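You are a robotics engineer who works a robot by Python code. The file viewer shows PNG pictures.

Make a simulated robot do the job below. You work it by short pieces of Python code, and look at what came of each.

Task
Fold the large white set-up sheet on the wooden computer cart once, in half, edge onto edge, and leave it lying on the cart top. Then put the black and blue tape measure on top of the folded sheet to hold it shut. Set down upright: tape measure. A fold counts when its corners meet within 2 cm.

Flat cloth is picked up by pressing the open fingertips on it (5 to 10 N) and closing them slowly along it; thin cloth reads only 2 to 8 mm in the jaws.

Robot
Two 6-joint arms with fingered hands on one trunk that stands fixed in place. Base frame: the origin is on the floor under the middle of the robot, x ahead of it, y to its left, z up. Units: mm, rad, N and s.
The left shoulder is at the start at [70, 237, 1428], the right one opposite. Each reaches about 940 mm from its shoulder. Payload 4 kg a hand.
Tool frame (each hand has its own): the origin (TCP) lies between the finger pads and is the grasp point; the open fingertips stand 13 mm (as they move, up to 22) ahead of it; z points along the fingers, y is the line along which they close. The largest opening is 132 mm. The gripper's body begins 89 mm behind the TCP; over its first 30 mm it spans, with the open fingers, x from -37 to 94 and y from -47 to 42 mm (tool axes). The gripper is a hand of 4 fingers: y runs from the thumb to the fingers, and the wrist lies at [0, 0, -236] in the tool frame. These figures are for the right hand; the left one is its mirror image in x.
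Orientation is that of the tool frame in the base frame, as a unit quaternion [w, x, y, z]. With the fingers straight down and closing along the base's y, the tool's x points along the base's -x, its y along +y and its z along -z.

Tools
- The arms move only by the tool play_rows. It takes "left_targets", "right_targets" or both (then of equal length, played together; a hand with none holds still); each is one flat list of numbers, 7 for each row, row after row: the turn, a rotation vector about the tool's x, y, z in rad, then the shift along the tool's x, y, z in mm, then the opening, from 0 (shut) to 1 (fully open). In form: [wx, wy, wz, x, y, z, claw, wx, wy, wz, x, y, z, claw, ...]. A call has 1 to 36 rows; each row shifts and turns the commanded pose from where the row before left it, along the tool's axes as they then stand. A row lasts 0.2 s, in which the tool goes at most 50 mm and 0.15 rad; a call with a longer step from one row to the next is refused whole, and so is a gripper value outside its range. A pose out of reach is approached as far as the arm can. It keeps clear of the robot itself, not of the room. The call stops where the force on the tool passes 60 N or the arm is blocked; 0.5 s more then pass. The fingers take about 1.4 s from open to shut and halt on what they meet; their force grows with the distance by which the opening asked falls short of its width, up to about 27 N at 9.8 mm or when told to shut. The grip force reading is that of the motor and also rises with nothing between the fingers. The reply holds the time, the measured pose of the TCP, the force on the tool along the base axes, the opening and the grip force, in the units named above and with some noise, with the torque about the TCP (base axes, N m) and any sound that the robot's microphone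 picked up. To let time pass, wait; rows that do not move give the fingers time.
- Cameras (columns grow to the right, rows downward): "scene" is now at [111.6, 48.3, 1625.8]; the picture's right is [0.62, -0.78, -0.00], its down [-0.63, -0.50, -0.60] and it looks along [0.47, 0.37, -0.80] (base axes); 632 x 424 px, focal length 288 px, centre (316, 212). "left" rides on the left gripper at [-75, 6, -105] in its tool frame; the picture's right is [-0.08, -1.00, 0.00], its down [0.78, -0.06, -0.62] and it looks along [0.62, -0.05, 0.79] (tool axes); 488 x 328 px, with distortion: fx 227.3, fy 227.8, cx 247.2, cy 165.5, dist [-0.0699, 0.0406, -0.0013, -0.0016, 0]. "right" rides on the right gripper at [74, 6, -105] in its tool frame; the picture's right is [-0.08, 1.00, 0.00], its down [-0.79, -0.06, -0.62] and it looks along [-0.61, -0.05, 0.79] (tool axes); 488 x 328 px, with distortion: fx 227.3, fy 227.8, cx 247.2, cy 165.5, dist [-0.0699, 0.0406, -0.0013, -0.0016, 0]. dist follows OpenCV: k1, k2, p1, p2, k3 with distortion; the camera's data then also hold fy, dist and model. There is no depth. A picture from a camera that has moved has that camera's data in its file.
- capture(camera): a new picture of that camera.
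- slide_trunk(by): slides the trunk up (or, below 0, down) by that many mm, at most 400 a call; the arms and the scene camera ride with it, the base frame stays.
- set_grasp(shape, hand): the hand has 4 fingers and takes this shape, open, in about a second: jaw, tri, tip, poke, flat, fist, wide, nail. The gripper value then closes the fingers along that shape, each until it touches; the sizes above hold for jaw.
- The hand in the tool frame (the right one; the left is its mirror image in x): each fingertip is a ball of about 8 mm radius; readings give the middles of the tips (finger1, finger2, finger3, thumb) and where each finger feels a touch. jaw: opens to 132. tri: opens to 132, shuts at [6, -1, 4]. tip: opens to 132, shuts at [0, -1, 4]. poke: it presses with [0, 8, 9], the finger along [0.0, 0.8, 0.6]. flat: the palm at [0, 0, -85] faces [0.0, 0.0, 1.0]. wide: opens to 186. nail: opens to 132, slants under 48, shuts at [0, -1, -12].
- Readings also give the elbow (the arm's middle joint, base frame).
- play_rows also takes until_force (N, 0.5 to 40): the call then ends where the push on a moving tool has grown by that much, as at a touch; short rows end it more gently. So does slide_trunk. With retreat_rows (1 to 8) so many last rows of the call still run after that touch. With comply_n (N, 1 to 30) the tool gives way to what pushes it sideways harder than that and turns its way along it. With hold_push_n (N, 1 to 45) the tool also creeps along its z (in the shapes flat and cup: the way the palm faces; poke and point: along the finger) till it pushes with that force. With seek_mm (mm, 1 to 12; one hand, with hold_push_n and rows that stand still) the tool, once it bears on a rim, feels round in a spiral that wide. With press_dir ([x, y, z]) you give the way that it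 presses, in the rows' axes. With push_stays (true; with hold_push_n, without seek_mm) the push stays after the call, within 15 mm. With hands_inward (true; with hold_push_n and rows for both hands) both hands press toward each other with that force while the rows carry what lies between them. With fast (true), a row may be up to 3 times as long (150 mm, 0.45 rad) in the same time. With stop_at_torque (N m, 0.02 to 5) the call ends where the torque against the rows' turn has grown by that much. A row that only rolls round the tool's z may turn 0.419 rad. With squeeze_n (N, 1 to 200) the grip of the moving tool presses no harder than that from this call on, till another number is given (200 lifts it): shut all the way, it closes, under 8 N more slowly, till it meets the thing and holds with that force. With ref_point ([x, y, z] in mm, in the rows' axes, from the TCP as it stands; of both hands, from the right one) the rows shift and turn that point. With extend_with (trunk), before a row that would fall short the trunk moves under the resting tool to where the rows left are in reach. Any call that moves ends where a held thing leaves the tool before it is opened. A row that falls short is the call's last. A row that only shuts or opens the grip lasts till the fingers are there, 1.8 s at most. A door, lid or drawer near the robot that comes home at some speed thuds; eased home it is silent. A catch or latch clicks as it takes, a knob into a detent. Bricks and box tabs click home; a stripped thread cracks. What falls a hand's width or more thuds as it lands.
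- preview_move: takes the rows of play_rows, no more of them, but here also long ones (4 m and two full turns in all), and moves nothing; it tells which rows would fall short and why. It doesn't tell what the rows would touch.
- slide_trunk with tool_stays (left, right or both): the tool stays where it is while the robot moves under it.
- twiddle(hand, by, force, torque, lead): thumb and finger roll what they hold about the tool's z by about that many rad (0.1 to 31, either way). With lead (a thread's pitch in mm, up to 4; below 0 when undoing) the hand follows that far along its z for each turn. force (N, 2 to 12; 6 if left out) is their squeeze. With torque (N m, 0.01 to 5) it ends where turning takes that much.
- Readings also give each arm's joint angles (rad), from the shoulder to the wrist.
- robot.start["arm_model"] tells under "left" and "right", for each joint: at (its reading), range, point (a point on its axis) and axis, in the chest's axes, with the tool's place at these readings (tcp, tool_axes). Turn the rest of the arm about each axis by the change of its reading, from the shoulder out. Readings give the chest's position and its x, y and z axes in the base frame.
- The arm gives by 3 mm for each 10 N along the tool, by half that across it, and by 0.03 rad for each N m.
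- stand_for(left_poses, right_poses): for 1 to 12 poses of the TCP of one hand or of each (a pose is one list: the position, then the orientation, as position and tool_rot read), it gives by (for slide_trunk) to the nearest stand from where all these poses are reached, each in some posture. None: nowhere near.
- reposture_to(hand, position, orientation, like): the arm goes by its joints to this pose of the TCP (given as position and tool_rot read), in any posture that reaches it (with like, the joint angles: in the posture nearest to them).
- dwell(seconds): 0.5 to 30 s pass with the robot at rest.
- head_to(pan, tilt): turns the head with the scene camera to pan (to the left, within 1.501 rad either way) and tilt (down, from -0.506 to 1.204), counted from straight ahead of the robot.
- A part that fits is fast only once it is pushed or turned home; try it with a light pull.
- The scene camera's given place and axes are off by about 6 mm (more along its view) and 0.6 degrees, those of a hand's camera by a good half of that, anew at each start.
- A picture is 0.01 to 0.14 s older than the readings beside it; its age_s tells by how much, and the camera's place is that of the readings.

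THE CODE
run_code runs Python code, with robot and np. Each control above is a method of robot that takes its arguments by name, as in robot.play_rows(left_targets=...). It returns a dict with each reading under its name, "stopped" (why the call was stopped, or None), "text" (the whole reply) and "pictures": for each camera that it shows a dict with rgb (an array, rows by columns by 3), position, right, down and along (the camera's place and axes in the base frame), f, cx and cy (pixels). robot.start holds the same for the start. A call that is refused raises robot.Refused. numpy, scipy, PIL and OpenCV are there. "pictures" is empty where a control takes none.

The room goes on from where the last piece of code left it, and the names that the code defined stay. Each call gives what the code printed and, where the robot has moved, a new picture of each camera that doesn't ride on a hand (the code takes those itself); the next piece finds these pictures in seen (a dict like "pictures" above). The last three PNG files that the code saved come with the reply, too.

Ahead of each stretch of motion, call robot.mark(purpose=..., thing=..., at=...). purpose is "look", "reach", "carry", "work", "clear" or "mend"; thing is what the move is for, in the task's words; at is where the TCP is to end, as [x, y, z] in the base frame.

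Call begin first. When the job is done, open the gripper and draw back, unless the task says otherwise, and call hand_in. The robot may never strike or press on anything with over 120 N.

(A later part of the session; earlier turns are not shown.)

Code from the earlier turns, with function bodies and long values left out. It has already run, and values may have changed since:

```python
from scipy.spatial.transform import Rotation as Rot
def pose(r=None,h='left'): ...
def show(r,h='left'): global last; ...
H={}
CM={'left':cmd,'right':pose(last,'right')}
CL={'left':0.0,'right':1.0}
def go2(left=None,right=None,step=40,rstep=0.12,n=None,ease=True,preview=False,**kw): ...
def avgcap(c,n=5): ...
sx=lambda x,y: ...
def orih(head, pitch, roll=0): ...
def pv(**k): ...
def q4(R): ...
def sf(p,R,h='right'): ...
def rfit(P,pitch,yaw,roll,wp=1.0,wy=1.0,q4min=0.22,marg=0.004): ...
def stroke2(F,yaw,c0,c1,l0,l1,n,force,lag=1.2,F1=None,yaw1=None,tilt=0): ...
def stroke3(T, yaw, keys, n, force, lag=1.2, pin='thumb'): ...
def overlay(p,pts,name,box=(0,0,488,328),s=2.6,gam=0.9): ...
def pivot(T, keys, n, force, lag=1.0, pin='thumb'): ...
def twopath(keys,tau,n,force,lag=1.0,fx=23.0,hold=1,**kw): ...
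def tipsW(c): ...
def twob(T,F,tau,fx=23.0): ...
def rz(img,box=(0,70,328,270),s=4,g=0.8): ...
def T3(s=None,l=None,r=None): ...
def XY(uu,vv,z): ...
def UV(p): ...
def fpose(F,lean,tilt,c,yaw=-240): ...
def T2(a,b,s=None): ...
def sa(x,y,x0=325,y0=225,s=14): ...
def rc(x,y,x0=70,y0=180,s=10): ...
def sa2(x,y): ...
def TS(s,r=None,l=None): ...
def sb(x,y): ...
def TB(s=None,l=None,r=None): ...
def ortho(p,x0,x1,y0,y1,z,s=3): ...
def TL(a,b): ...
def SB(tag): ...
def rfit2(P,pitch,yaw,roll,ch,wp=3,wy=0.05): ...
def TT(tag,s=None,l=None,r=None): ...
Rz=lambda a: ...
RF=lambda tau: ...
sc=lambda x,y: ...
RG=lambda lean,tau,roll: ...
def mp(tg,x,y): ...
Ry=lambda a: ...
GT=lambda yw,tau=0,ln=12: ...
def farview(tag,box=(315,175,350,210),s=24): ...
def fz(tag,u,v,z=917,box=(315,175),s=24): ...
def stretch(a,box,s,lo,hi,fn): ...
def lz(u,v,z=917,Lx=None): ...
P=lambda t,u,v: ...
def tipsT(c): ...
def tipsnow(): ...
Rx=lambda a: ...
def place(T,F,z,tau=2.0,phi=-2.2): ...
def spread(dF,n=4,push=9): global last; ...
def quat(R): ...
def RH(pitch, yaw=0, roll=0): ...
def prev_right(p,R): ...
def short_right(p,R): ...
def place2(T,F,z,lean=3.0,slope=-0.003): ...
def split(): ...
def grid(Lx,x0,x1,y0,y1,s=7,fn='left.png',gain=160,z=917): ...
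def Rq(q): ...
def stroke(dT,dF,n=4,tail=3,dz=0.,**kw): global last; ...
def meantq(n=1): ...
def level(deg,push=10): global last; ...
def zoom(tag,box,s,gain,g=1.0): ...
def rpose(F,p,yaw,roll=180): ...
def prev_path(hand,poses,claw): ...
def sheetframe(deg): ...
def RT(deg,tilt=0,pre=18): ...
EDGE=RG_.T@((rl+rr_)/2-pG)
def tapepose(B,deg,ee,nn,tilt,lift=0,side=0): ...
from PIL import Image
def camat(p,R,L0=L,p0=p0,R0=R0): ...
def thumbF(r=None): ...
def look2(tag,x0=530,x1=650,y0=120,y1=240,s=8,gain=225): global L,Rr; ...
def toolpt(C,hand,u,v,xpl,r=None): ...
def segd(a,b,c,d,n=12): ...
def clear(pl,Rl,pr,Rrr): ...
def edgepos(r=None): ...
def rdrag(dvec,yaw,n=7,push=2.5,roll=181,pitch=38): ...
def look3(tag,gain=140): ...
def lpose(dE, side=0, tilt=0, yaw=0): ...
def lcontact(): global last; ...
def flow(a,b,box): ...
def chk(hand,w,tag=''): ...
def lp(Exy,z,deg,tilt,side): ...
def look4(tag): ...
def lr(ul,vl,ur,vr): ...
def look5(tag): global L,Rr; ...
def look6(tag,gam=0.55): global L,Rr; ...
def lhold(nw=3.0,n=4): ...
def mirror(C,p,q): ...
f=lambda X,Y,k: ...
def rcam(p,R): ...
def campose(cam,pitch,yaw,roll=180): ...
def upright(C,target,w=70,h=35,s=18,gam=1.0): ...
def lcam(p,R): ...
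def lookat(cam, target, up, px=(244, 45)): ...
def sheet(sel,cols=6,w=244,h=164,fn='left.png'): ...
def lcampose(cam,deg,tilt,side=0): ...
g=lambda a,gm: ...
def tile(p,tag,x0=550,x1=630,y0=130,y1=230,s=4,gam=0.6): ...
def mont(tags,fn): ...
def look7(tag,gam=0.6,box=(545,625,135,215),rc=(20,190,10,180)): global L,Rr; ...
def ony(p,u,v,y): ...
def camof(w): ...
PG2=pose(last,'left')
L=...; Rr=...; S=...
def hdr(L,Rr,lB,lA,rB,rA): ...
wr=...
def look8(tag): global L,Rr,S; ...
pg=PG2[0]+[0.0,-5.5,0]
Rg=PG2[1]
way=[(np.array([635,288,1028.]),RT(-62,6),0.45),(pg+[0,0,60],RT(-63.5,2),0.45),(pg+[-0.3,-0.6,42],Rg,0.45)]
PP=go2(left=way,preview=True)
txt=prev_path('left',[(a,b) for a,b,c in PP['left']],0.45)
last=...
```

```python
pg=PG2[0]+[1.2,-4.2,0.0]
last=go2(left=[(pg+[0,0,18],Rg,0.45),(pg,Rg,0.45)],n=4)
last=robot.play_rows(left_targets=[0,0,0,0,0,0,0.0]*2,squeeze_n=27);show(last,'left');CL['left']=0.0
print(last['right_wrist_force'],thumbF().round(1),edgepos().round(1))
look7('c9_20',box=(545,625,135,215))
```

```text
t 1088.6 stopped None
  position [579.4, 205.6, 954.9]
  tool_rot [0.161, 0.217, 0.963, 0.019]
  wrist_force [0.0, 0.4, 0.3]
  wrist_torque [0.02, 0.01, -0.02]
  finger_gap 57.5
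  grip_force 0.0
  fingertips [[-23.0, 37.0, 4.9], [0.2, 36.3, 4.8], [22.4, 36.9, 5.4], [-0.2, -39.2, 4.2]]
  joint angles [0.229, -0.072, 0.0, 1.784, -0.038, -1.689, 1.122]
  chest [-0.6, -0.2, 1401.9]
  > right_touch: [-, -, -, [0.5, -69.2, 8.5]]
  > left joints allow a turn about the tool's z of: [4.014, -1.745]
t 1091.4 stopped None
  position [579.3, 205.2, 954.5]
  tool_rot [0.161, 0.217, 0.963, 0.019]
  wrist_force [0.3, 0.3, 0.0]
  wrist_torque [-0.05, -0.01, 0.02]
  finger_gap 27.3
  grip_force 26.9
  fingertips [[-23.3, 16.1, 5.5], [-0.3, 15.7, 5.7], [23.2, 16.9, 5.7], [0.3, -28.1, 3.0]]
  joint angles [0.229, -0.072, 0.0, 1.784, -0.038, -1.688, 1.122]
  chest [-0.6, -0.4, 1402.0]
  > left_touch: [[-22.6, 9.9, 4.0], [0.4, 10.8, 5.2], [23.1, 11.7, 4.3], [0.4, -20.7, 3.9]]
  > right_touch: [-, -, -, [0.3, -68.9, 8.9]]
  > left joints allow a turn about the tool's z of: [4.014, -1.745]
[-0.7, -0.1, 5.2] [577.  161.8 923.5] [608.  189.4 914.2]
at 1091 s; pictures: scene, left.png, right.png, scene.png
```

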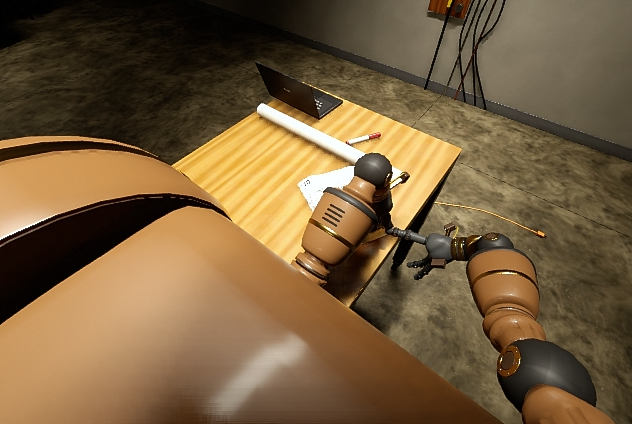

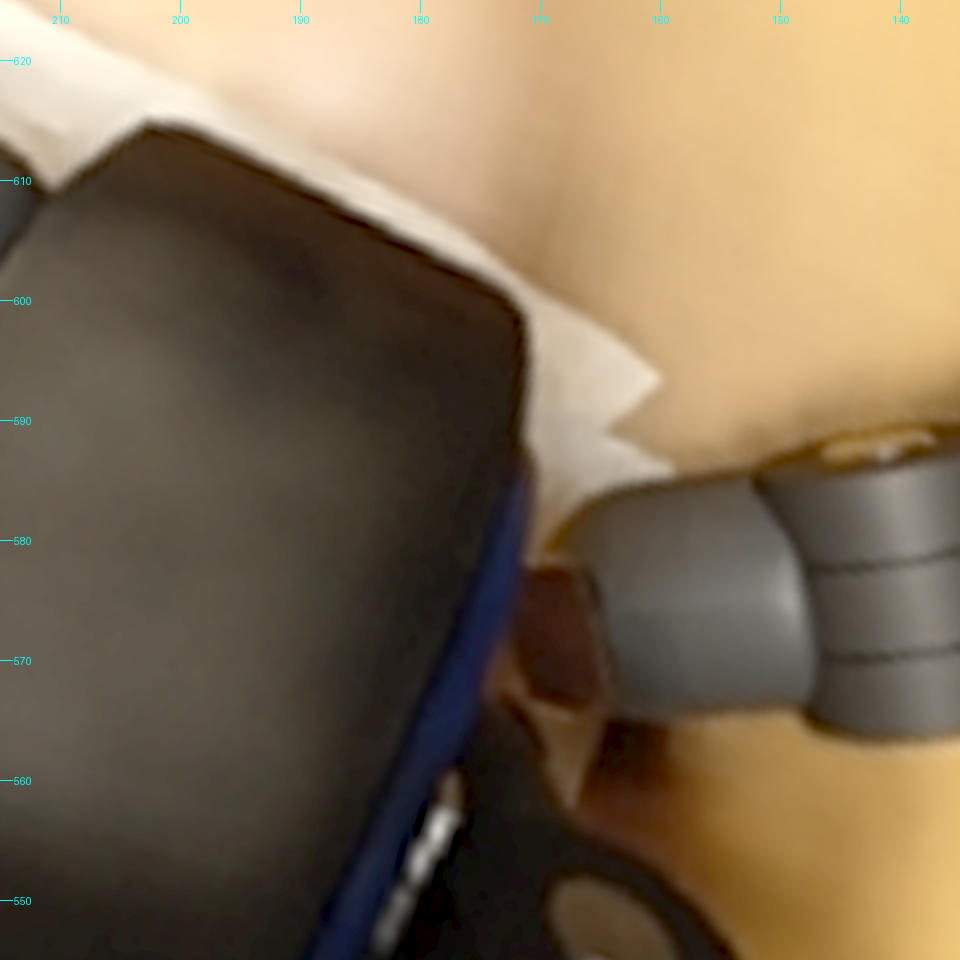

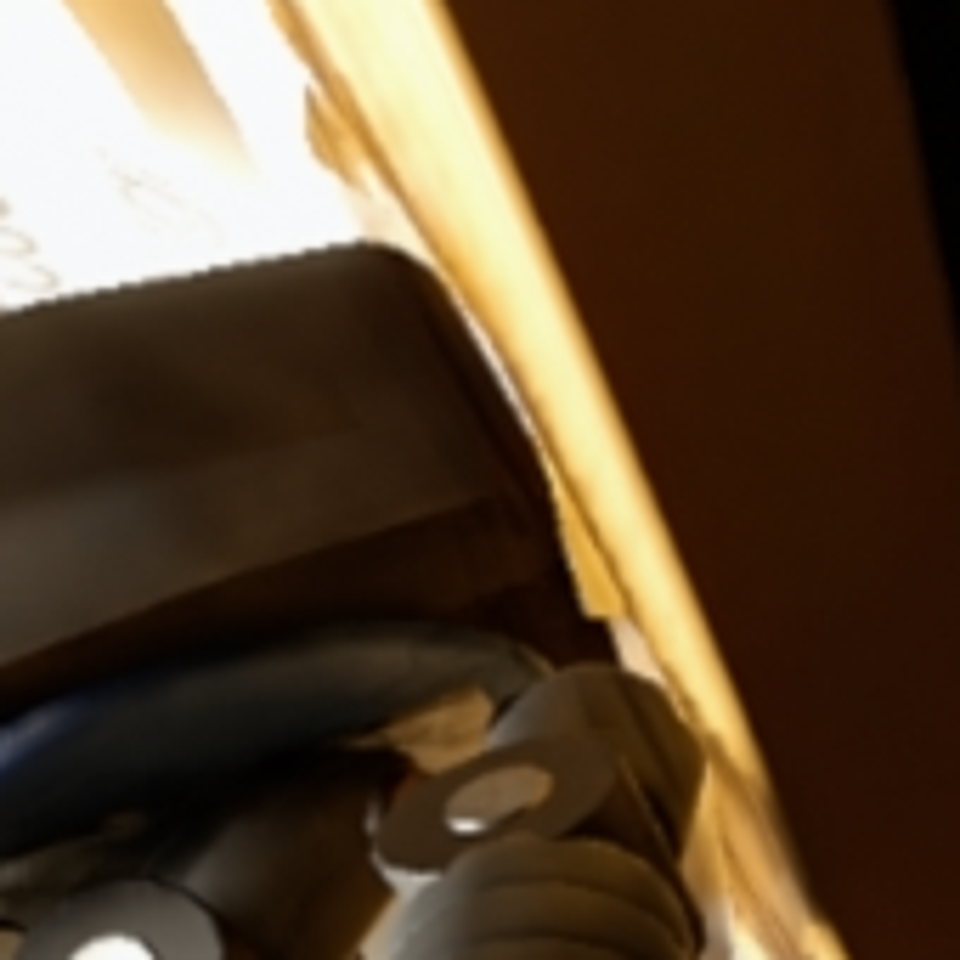

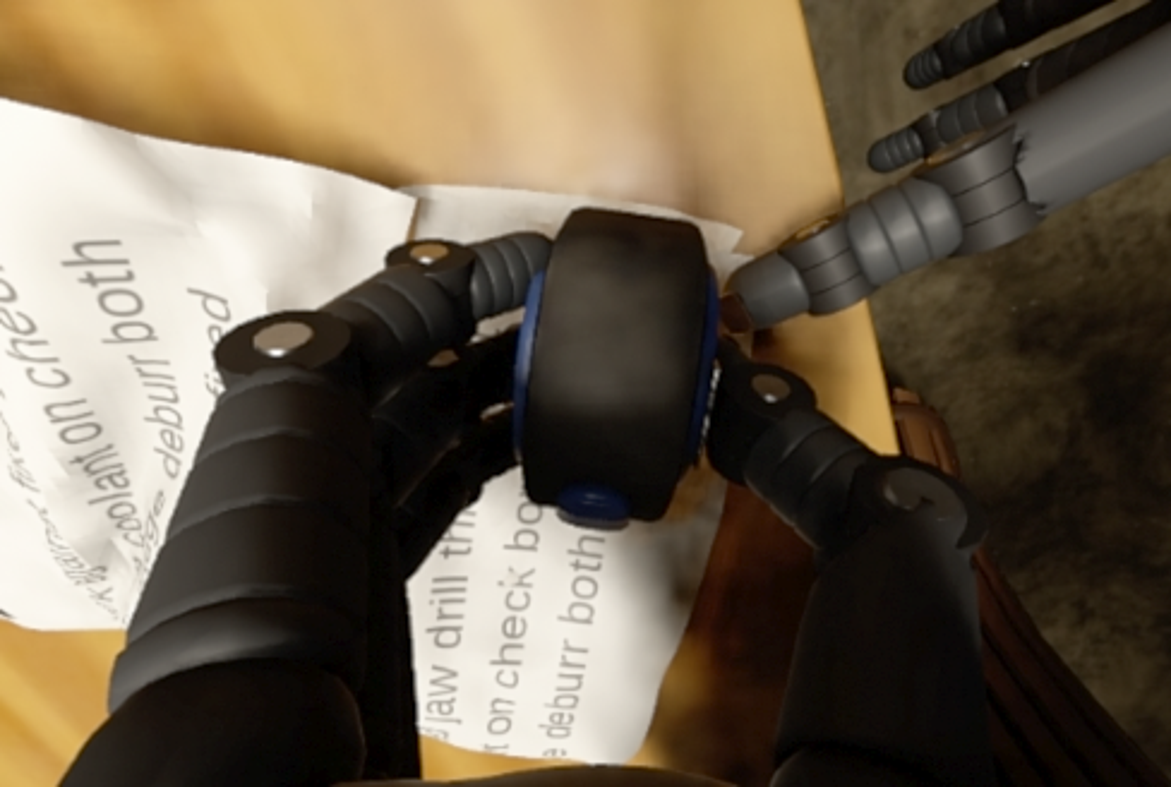

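```python
CM['left']=pose(last,'left');E0=edgepos();Ex=np.array([607.8,189.4])
robot.mark(purpose='work',thing='lower layer of the set-up sheet, pinned with the tape measure',at=[float(v) for v in lp(Ex,913.5,-63.5,28,-2)[0]])
last=lhold(6.0,4)
E0=edgepos();print(E0.round(1))
wl=[(*lp(Ex,E0[2]-0.3,-63.5,14,-1),0.0),(*lp(Ex,E0[2]-0.3,-63.5,28,-2),0.0)]
txt=prev_path('left',[(a,b) for a,b,c in wl],0.0);print(txt)
dn=[float(v) for v in wl[0][1].T@np.array([0,0,-1.])]
if txt.startswith('every'):
    last=go2(left=wl,n=13,ease=False,hold_push_n=6.0,press_dir=dn,push_stays=True)
    print(last['right_wrist_force'],thumbF().round(1),edgepos().round(1))
    look7('c9_21',box=(545,625,135,215))
```

```text
t 1092.7 stopped None
  position [578.9, 205.9, 955.0]
  tool_rot [0.163, 0.217, 0.962, 0.02]
  wrist_force [0.1, 1.2, 6.1]
  wrist_torque [0.01, 0.03, 0.03]
  finger_gap 27.4
  grip_force 27.2
  fingertips [[-23.3, 16.1, 5.5], [-0.3, 15.7, 5.7], [23.2, 16.9, 5.7], [-0.5, -27.4, 2.8]]
  joint angles [0.229, -0.072, 0.0, 1.78, -0.038, -1.682, 1.122]
  chest [-1.2, 0.3, 1402.8]
  > left_touch: [[-22.1, 10.4, 4.3], [0.5, 11.1, 5.3], [22.9, 11.2, 3.7], [-0.3, -21.0, 4.6]]
  > right_touch: [-, -, -, [0.9, -69.7, 9.8]]
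  > left joints allow a turn about the tool's z of: [4.014, -1.745]
[607.8 190.1 914.8]
every row is in reach
t 1095.8 stopped None
  position [599.7, 195.0, 963.9]
  tool_rot [-0.071, 0.23, 0.967, 0.086]
  wrist_force [0.6, 0.9, 7.8]
  wrist_torque [-0.13, -0.03, -0.05]
  finger_gap 27.3
  grip_force 27.0
  fingertips [[-23.3, 16.1, 5.5], [-0.3, 15.7, 5.7], [23.2, 16.9, 5.7], [-0.5, -27.4, 2.8]]
  joint angles [0.574, -0.185, 0.0, 1.286, -0.374, -1.967, 1.084]
  chest [-1.4, -0.1, 1402.8]
  > left_touch: [[-23.0, 10.0, 4.2], [0.1, 10.7, 5.4], [23.1, 11.5, 4.6], [-0.5, -20.7, 3.7]]
  > right_touch: [-, -, -, [0.1, -68.8, 9.0]]
  > left joints allow a turn about the tool's z of: [4.014, -1.92]
[0.1, 0.0, 5.0] [576.5 161.9 924. ] [608.8 190.3 913. ]
at 1096 s; pictures: scene, left.png, right.png, scene.png
```

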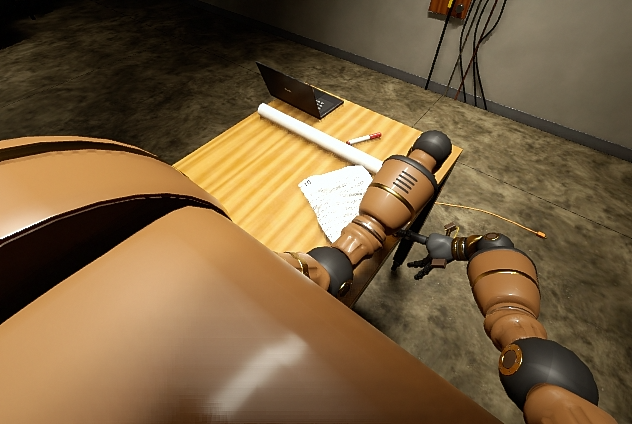

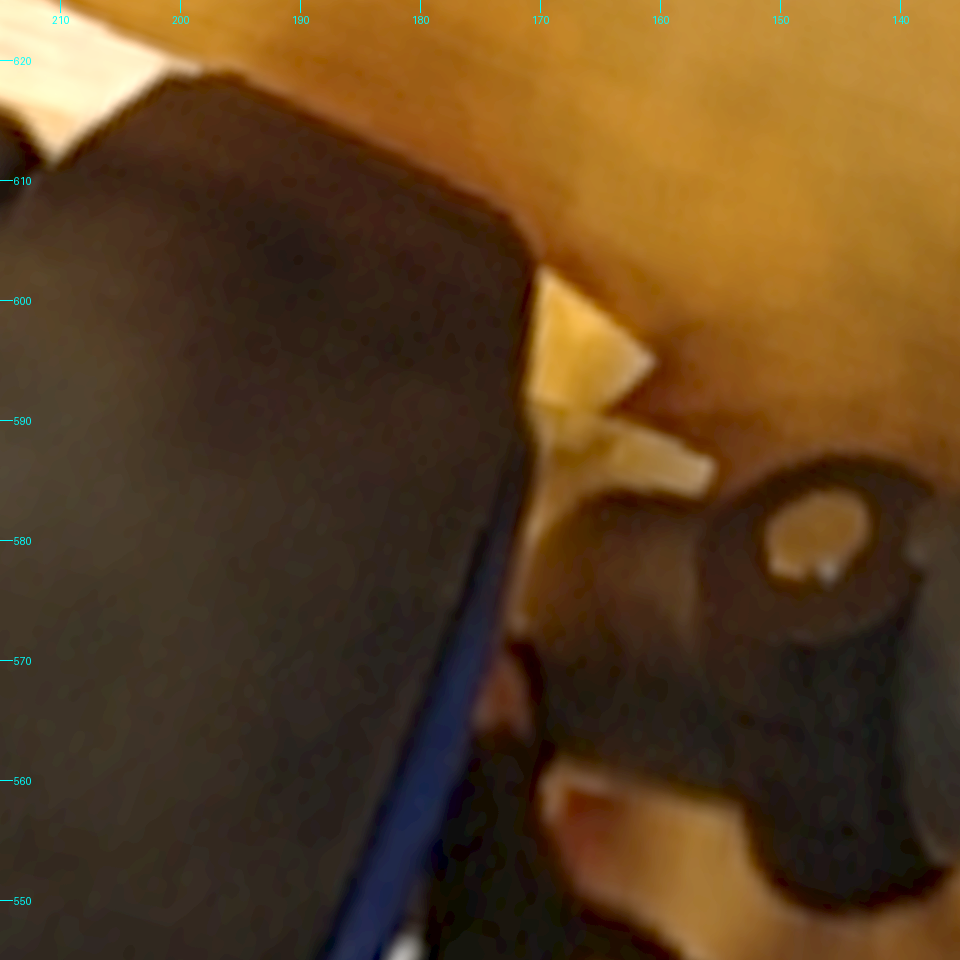

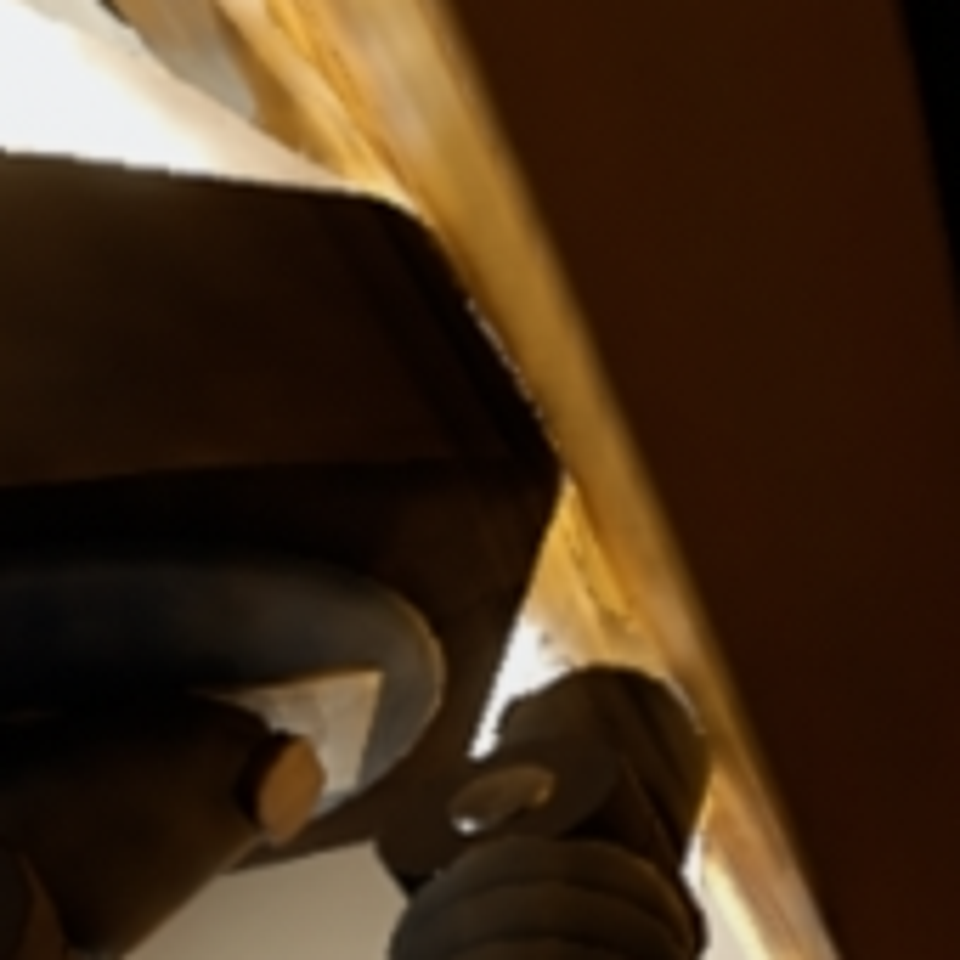

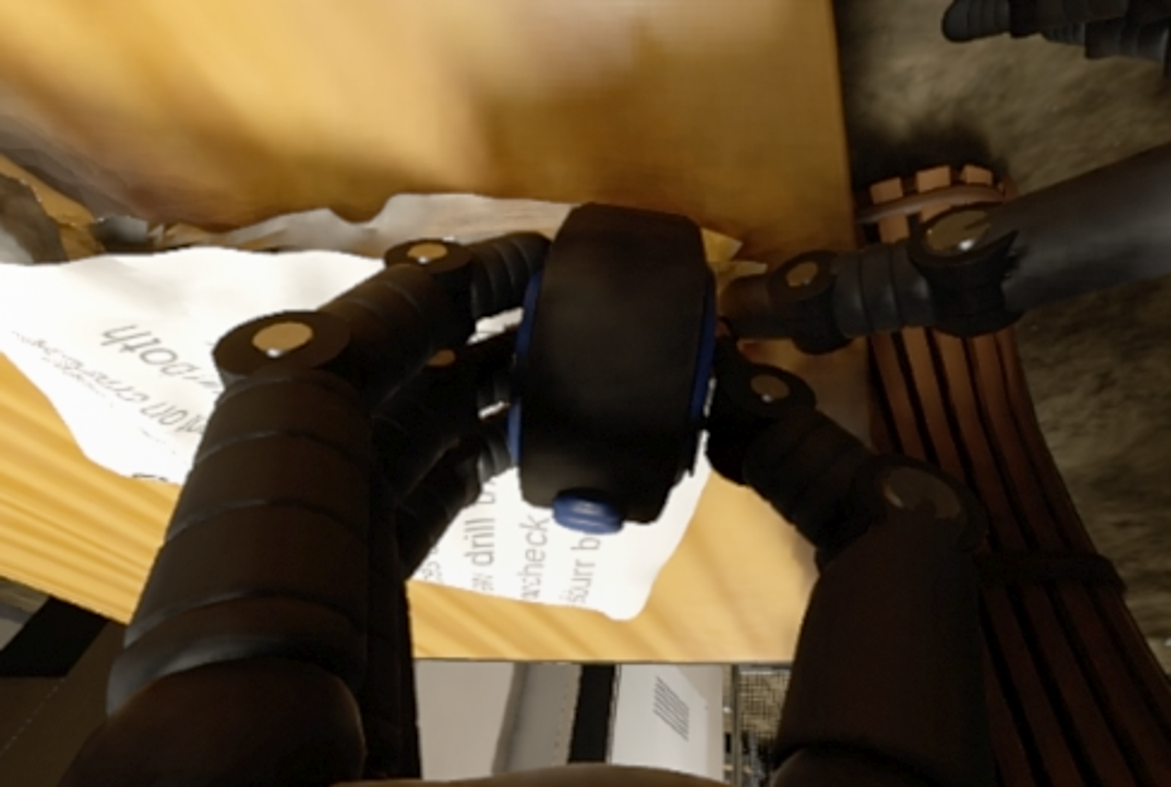

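```python
e_,n_=sheetframe(31)
robot.mark(purpose='work',thing='far corner of the set-up sheet',at=[584.,107.,866.])
last=rdrag(-5.8*e_-3.0*n_,-11.7,n=6,push=3.0)
print(edgepos().round(1))
look7('c9_22',box=(545,625,135,215))
```

```text
t 1097.7 stopped None
  position [584.6, 106.7, 867.9]
  tool_rot [-0.432, 0.897, 0.084, -0.049]
  wrist_force [0.2, 0.2, 3.0]
  wrist_torque [0.15, 0.05, -0.04]
  finger_gap 131.5
  grip_force 0.0
  fingertips [[23.2, 103.5, -12.4], [0.4, 74.2, 5.5], [-23.0, 102.9, -11.8], [0.2, -75.2, 4.2]]
  joint angles [0.707, -0.243, 0.0, 0.499, 0.738, -1.344, 1.328]
  chest [-0.7, 0.5, 1402.7]
  > left_touch: [[-23.1, 11.5, 4.2], [0.3, 11.0, 4.7], [23.1, 12.6, 4.0], [-0.3, -20.9, 4.1]]
  > right_touch: [-, -, -, [-0.5, -67.9, 10.0]]
  > right joints allow a turn about the tool's z of: [1.571, -4.189]
F [576.  156.  924.1] left force [-0.5, 1.0, 6.3]
[608.9 189.8 913.1]
at 1098 s; pictures: scene, left.png, right.png, scene.png
```

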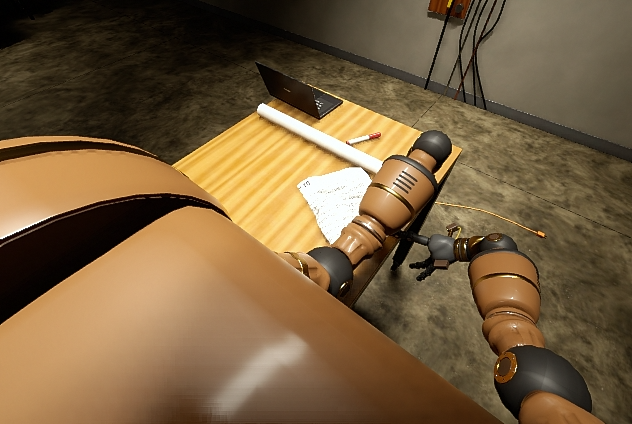

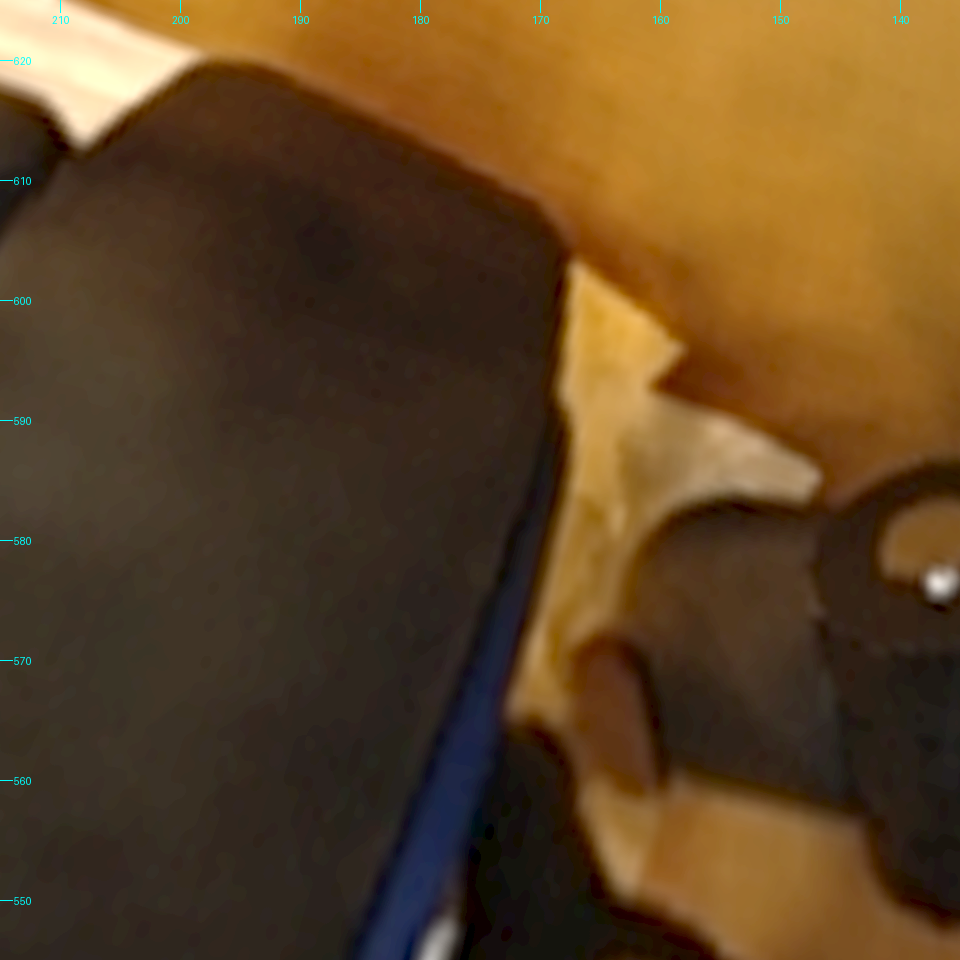

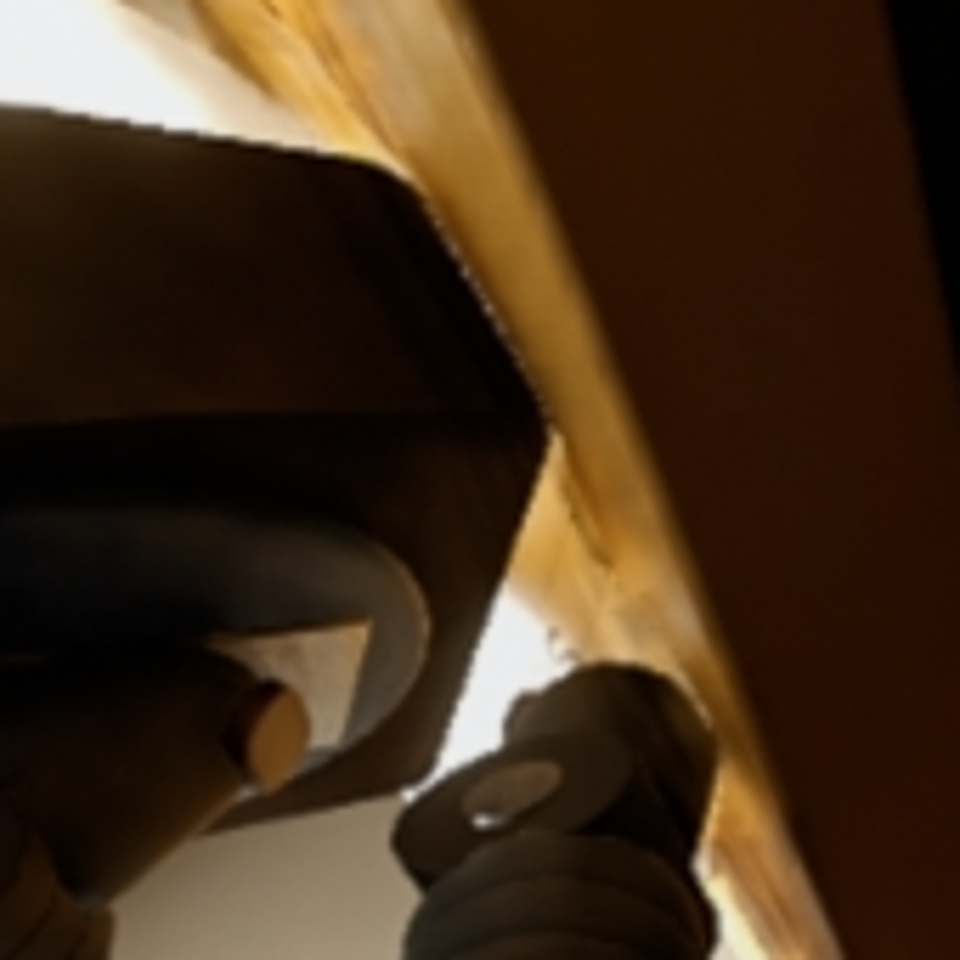

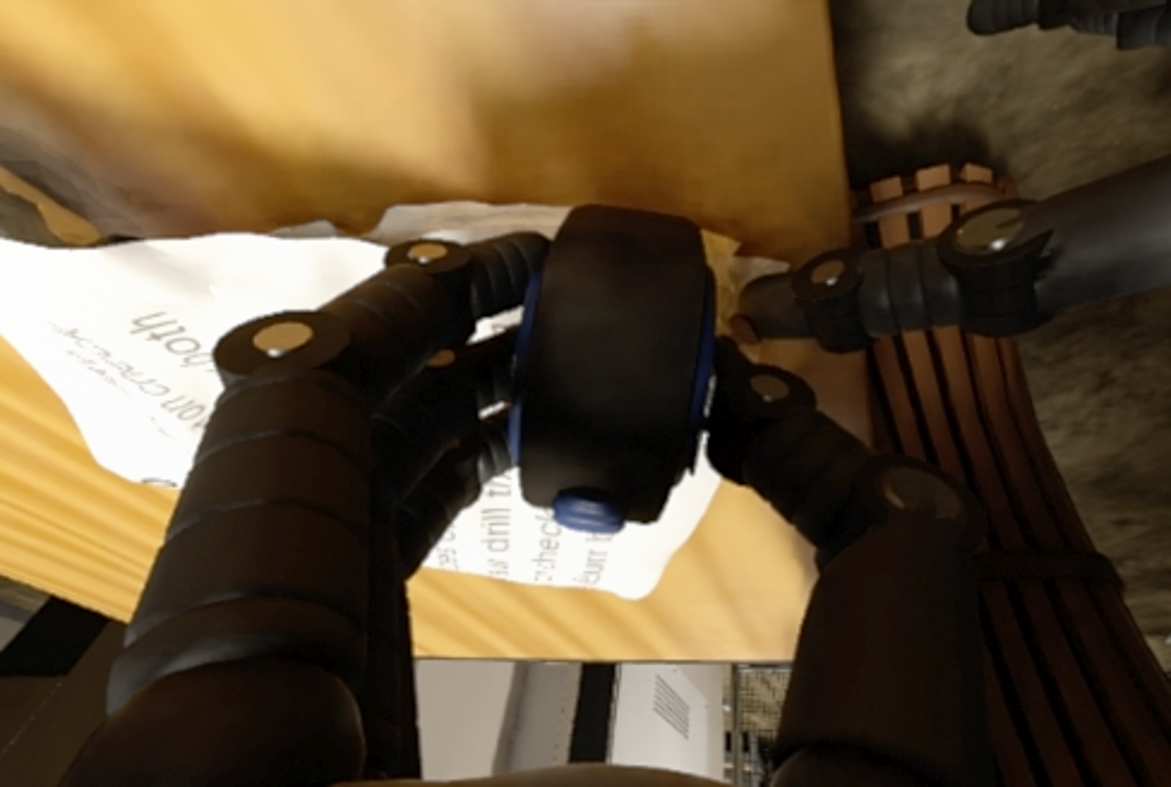

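```python
last=rdrag(0.9*e_-2.8*n_,-11.5,n=4,push=3.0)
print(edgepos().round(1))
look7('c9_23',box=(545,625,135,215))
```

```text
t 1099.1 stopped None
  position [585.9, 105.3, 866.3]
  tool_rot [-0.434, 0.896, 0.082, -0.046]
  wrist_force [-1.8, -0.2, 3.4]
  wrist_torque [0.19, -0.04, 0.05]
  finger_gap 131.1
  grip_force 0.0
  fingertips [[23.2, 103.5, -12.4], [0.4, 74.2, 5.5], [-23.0, 102.9, -11.8], [-0.9, -76.0, 3.2]]
  joint angles [0.73, -0.239, 0.0, 0.456, 0.75, -1.325, 1.311]
  chest [-1.2, 0.3, 1402.8]
  > left_touch: [[-23.3, 10.0, 3.8], [-0.3, 10.6, 4.0], [23.0, 12.3, 3.4], [0.1, -21.3, 3.8]]
  > right_touch: [-, -, -, [0.4, -69.0, 9.2]]
  > right joints allow a turn about the tool's z of: [1.571, -4.189]
F [576.4 153.9 924. ] left force [-0.2, 1.5, 6.9]
[608.3 187.5 911.8]
at 1099 s; pictures: scene, left.png, right.png, scene.png
```

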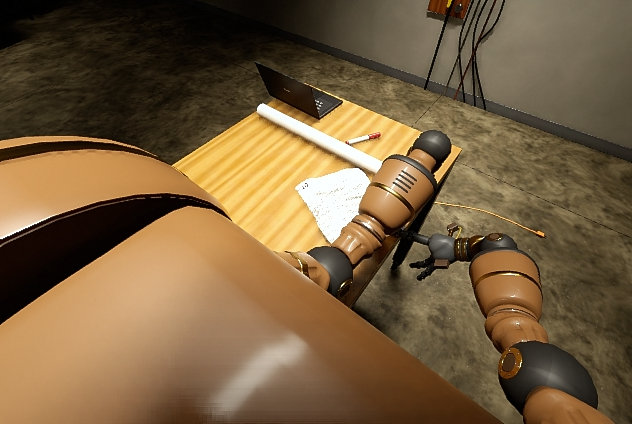

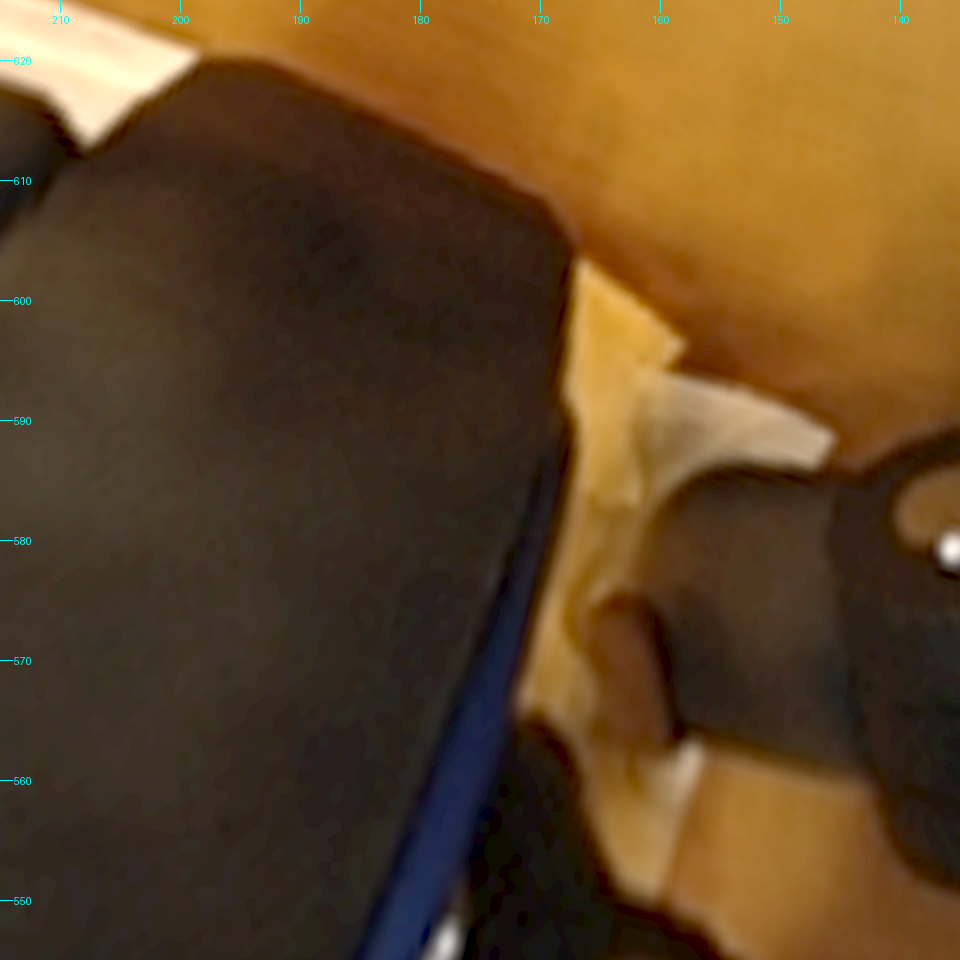

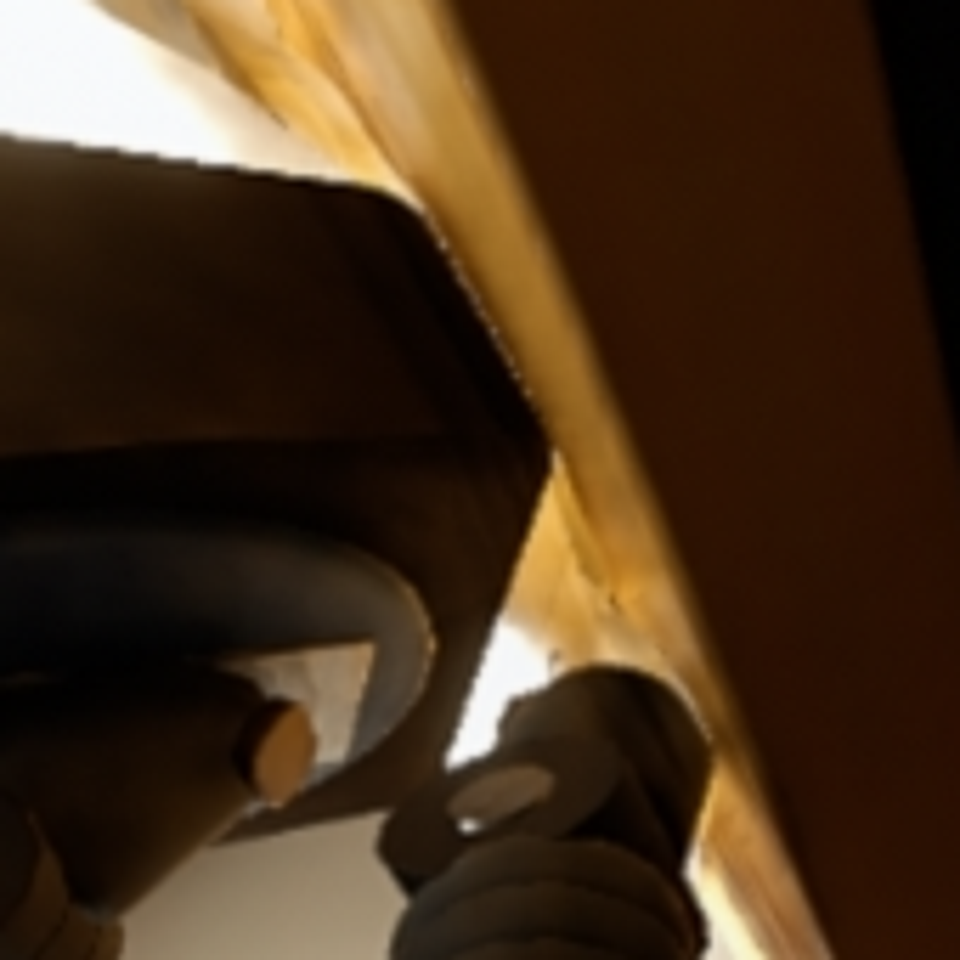

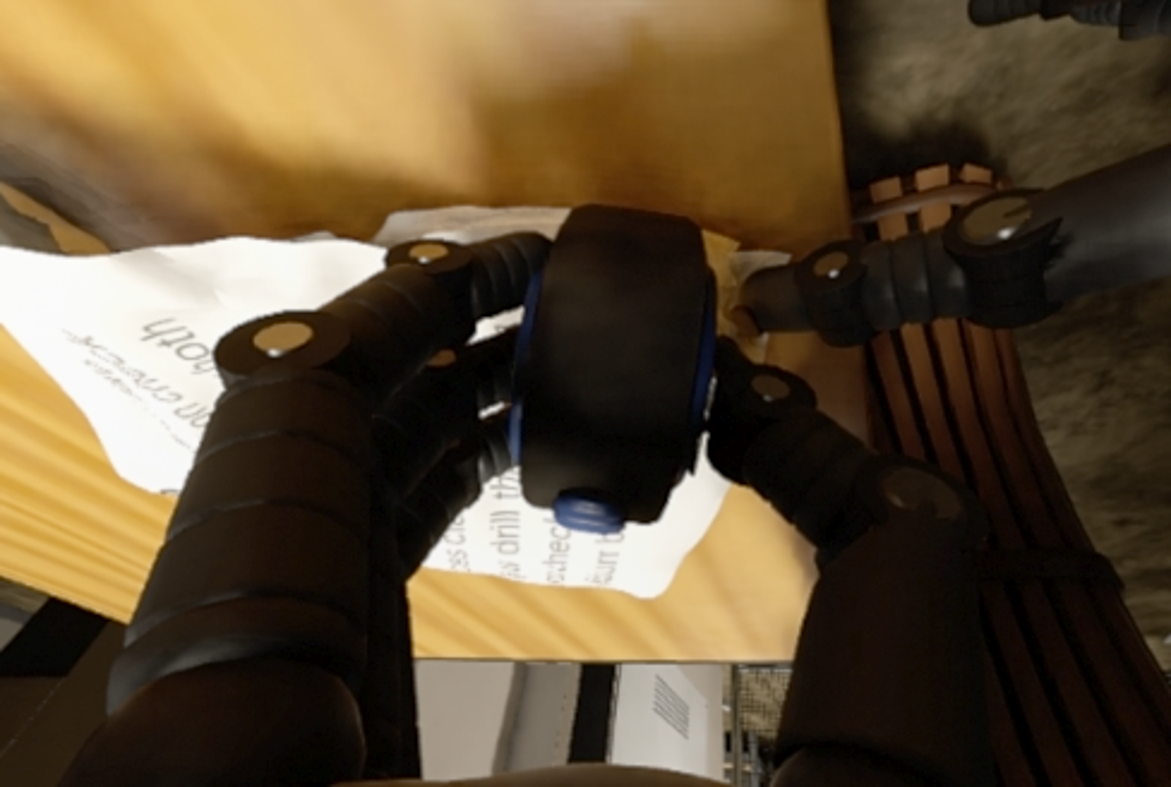

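```python
Ex=np.array([608.7,189.2]);zz=912.6
print(Rot.from_matrix(pose(last,'left')[1]@lp(Ex,zz,-63.5,28,-2)[1].T).as_rotvec()*57.3)
Rm=pose(last,'left')[1];CM['left']=(np.r_[Ex,zz]-Rm@EDGE,Rm)
wl=[(*lp(Ex,zz,-63.5,14,-0.8),0.0),(*lp(Ex,zz+0.3,-63.5,0.5,0),0.0),(*lp(Ex,zz+0.3,-63.5,0,0),0.0)]
robot.mark(purpose='carry',thing='tape measure onto the folded sheet',at=[float(v) for v in wl[-1][0]])
dn=[float(v) for v in wl[0][1].T@np.array([0,0,-1.])]
last=go2(left=wl,n=15,ease=False,hold_push_n=6.0,press_dir=dn,push_stays=True)
print(last['right_wrist_force'],thumbF().round(1),edgepos().round(1))
look7('c9_24',box=(545,625,135,215))
```

```text
[-0.26  0.19  0.12]
t 1102.9 stopped None
  position [579.6, 203.9, 954.9]
  tool_rot [0.164, 0.219, 0.962, 0.014]
  wrist_force [3.4, 1.3, 6.7]
  wrist_torque [-0.04, 0.07, 0.01]
  finger_gap 27.7
  grip_force 27.6
  fingertips [[-23.3, 16.1, 5.5], [-0.3, 15.7, 5.7], [22.4, 16.3, 3.9], [0.8, -27.6, 2.9]]
  joint angles [0.229, -0.068, 0.0, 1.778, -0.023, -1.679, 1.119]
  chest [-1.1, 0.2, 1402.8]
  > left_touch: [[-23.5, 9.8, 5.3], [-0.4, 10.1, 3.6], [23.2, 11.1, 4.6], [0.1, -22.2, 3.7]]
  > right_touch: [-, -, -, [0.2, -68.6, 10.1]]
  > left joints allow a turn about the tool's z of: [4.014, -1.745]
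[-1.8, 0.0, 3.0] [578.6 152.1 923.3] [608.4 187.5 914.9]
at 1104 s; pictures: scene, left.png, right.png, scene.png
```

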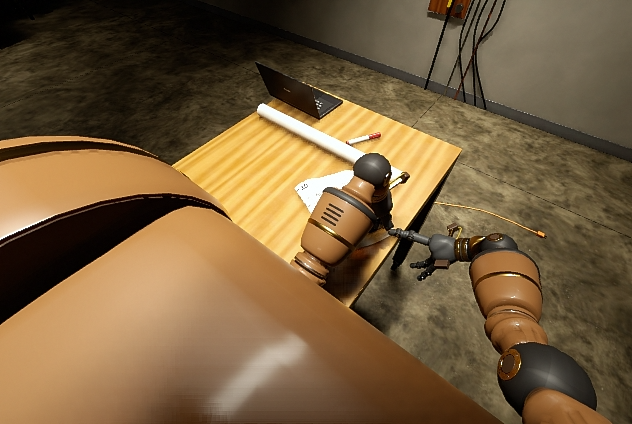

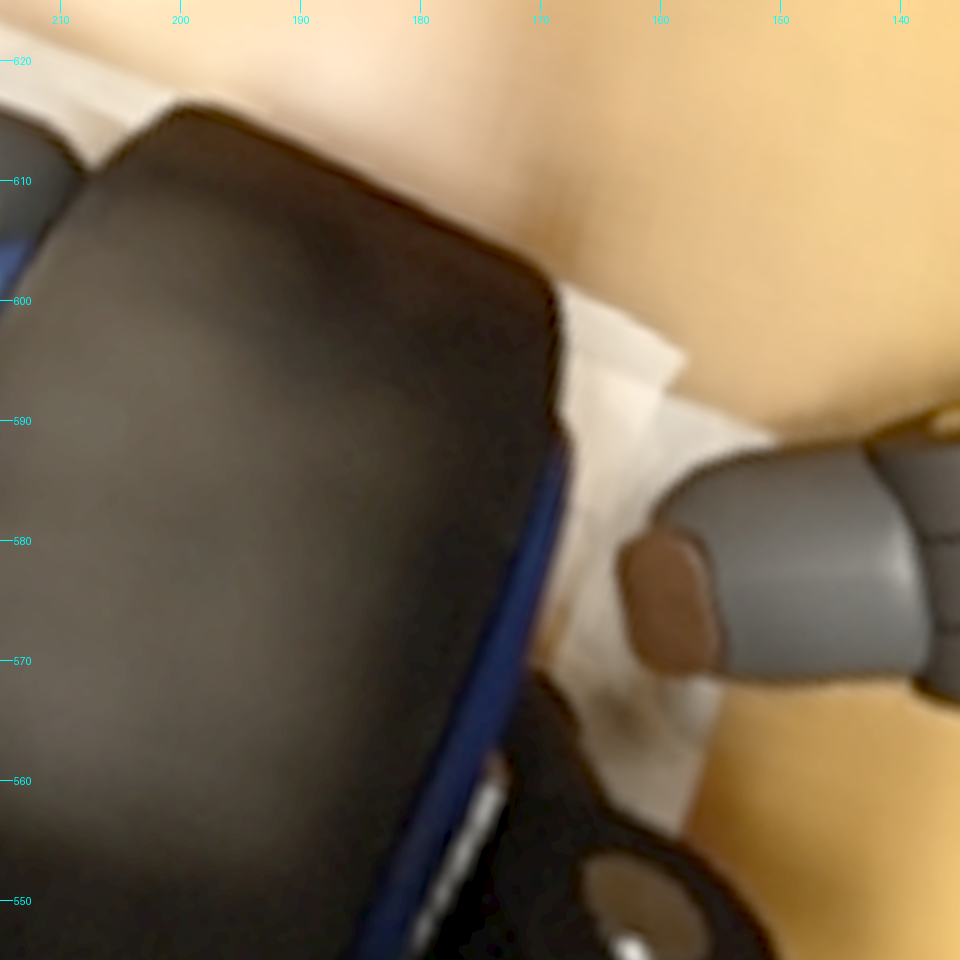

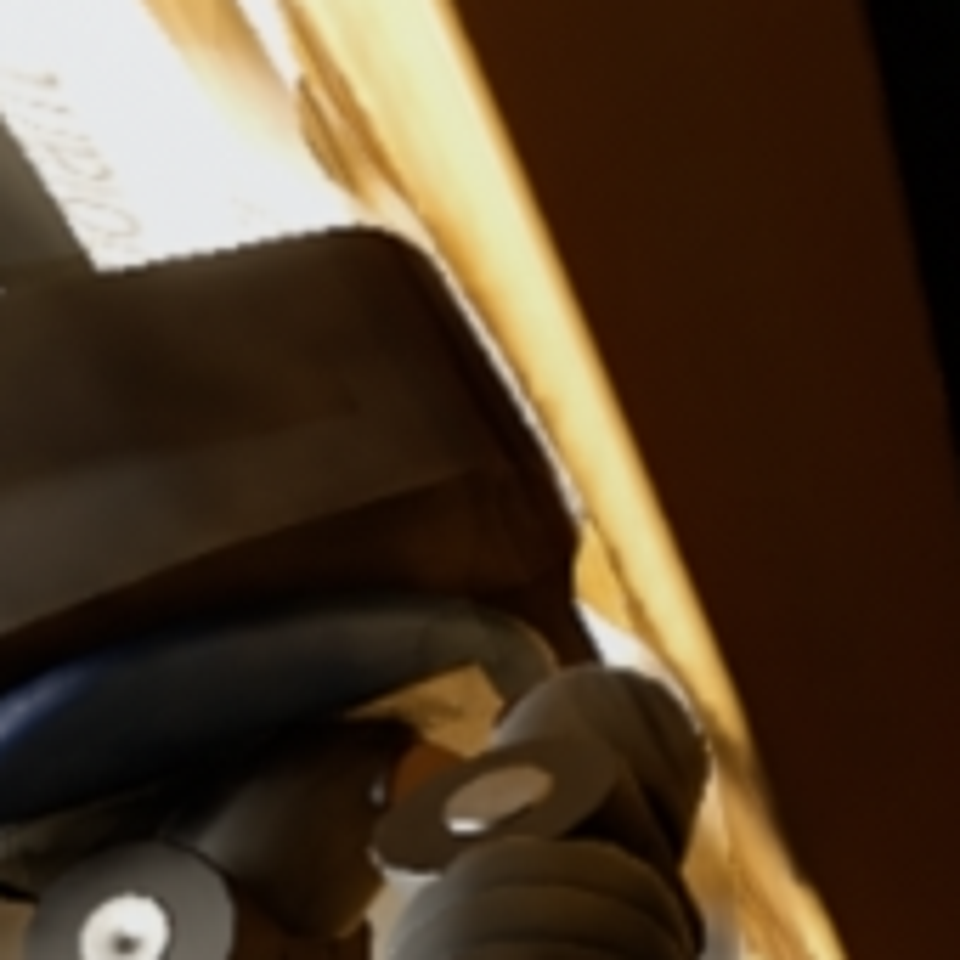

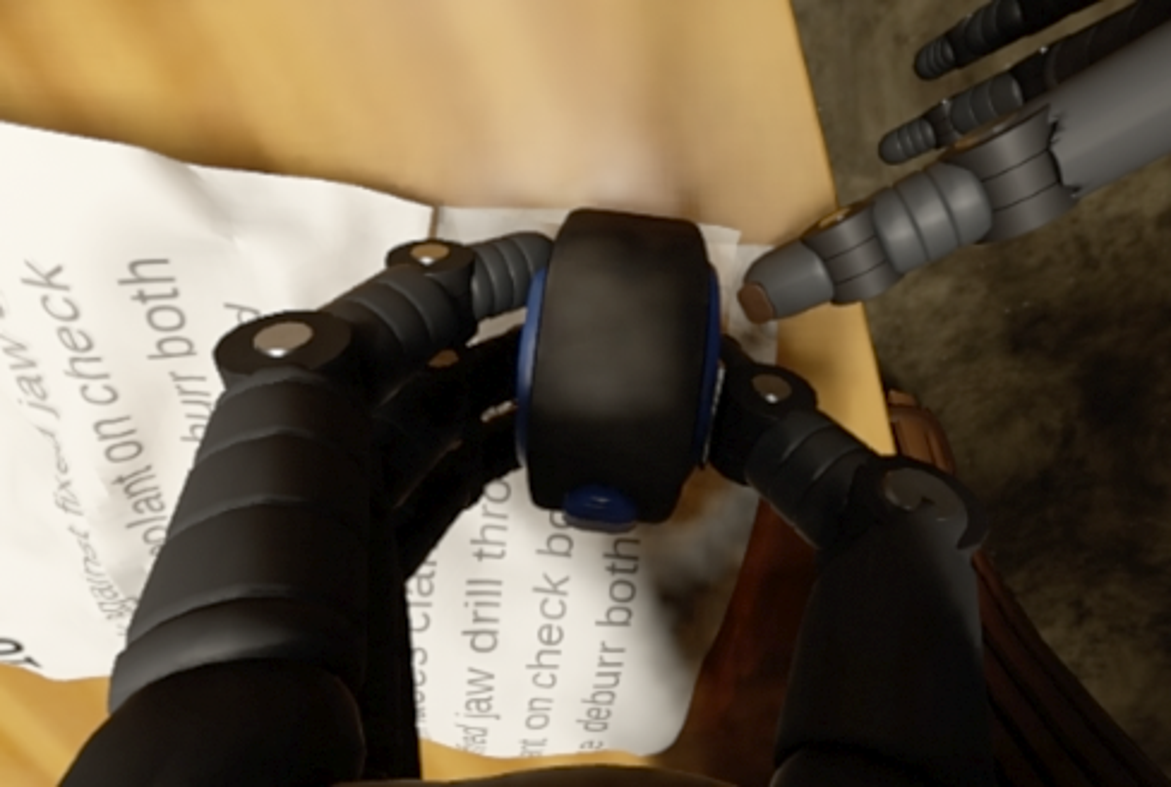

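```python
CM['right']=pose(last,'right');F0=thumbF()
wr=[(*rpose(F0+[0.0,-1.5,7],38,-11.5,181),1.0),(*rpose((588,134,950),38,-11,181),1.0),(*campose((715,10,975),35,5),1.0),(*campose((736,15,984),33,17),1.0)]
robot.mark(purpose='clear',thing='set-up sheet',at=[float(v) for v in wr[-1][0]])
PP=go2(right=wr,preview=True,n=10)
txt=prev_path('right',[(a,b) for a,b,c in PP['right']],1.0)
if txt.startswith('every'):
    last=go2(right=wr,n=10,squeeze_n=3)
    print(last['left_wrist_force'],edgepos().round(1))
    look7('c9_25',box=(545,625,135,215),rc=(80,190,120,230))
```

```text
10 rows every row is in reach
right fingertips at the last pose, as now bent (base frame): [[694.0, 55.0, 851.0], [681.0, 90.0, 866.0], [650.0, 68.0, 851.0], [705.0, 167.0, 993.0]]
t 1106.0 stopped None
  position [692.7, 126.0, 931.5]
  tool_rot [-0.47, 0.87, -0.13, 0.07]
  wrist_force [0.8, 0.0, -0.7]
  wrist_torque [-0.05, -0.03, -0.01]
  finger_gap 131.1
  grip_force 0.0
  fingertips [[23.2, 103.5, -12.4], [0.4, 74.2, 5.5], [-23.0, 102.9, -11.8], [0.2, -74.7, 3.3]]
  joint angles [0.698, -0.271, 0.0, 0.651, 0.801, -1.031, 1.688]
  chest [0.7, 0.9, 1402.6]
  > left_touch: [[-23.1, 9.7, 4.3], [-0.1, 10.0, 3.9], [22.8, 10.0, 2.8], [-0.3, -21.5, 3.8]]
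  > right joints allow a turn about the tool's z of: [1.222, -4.712]
[0.3, 0.2, 5.4] [607.9 187.8 914.7]
at 1106 s; pictures: scene, left.png, right.png, scene.png
```

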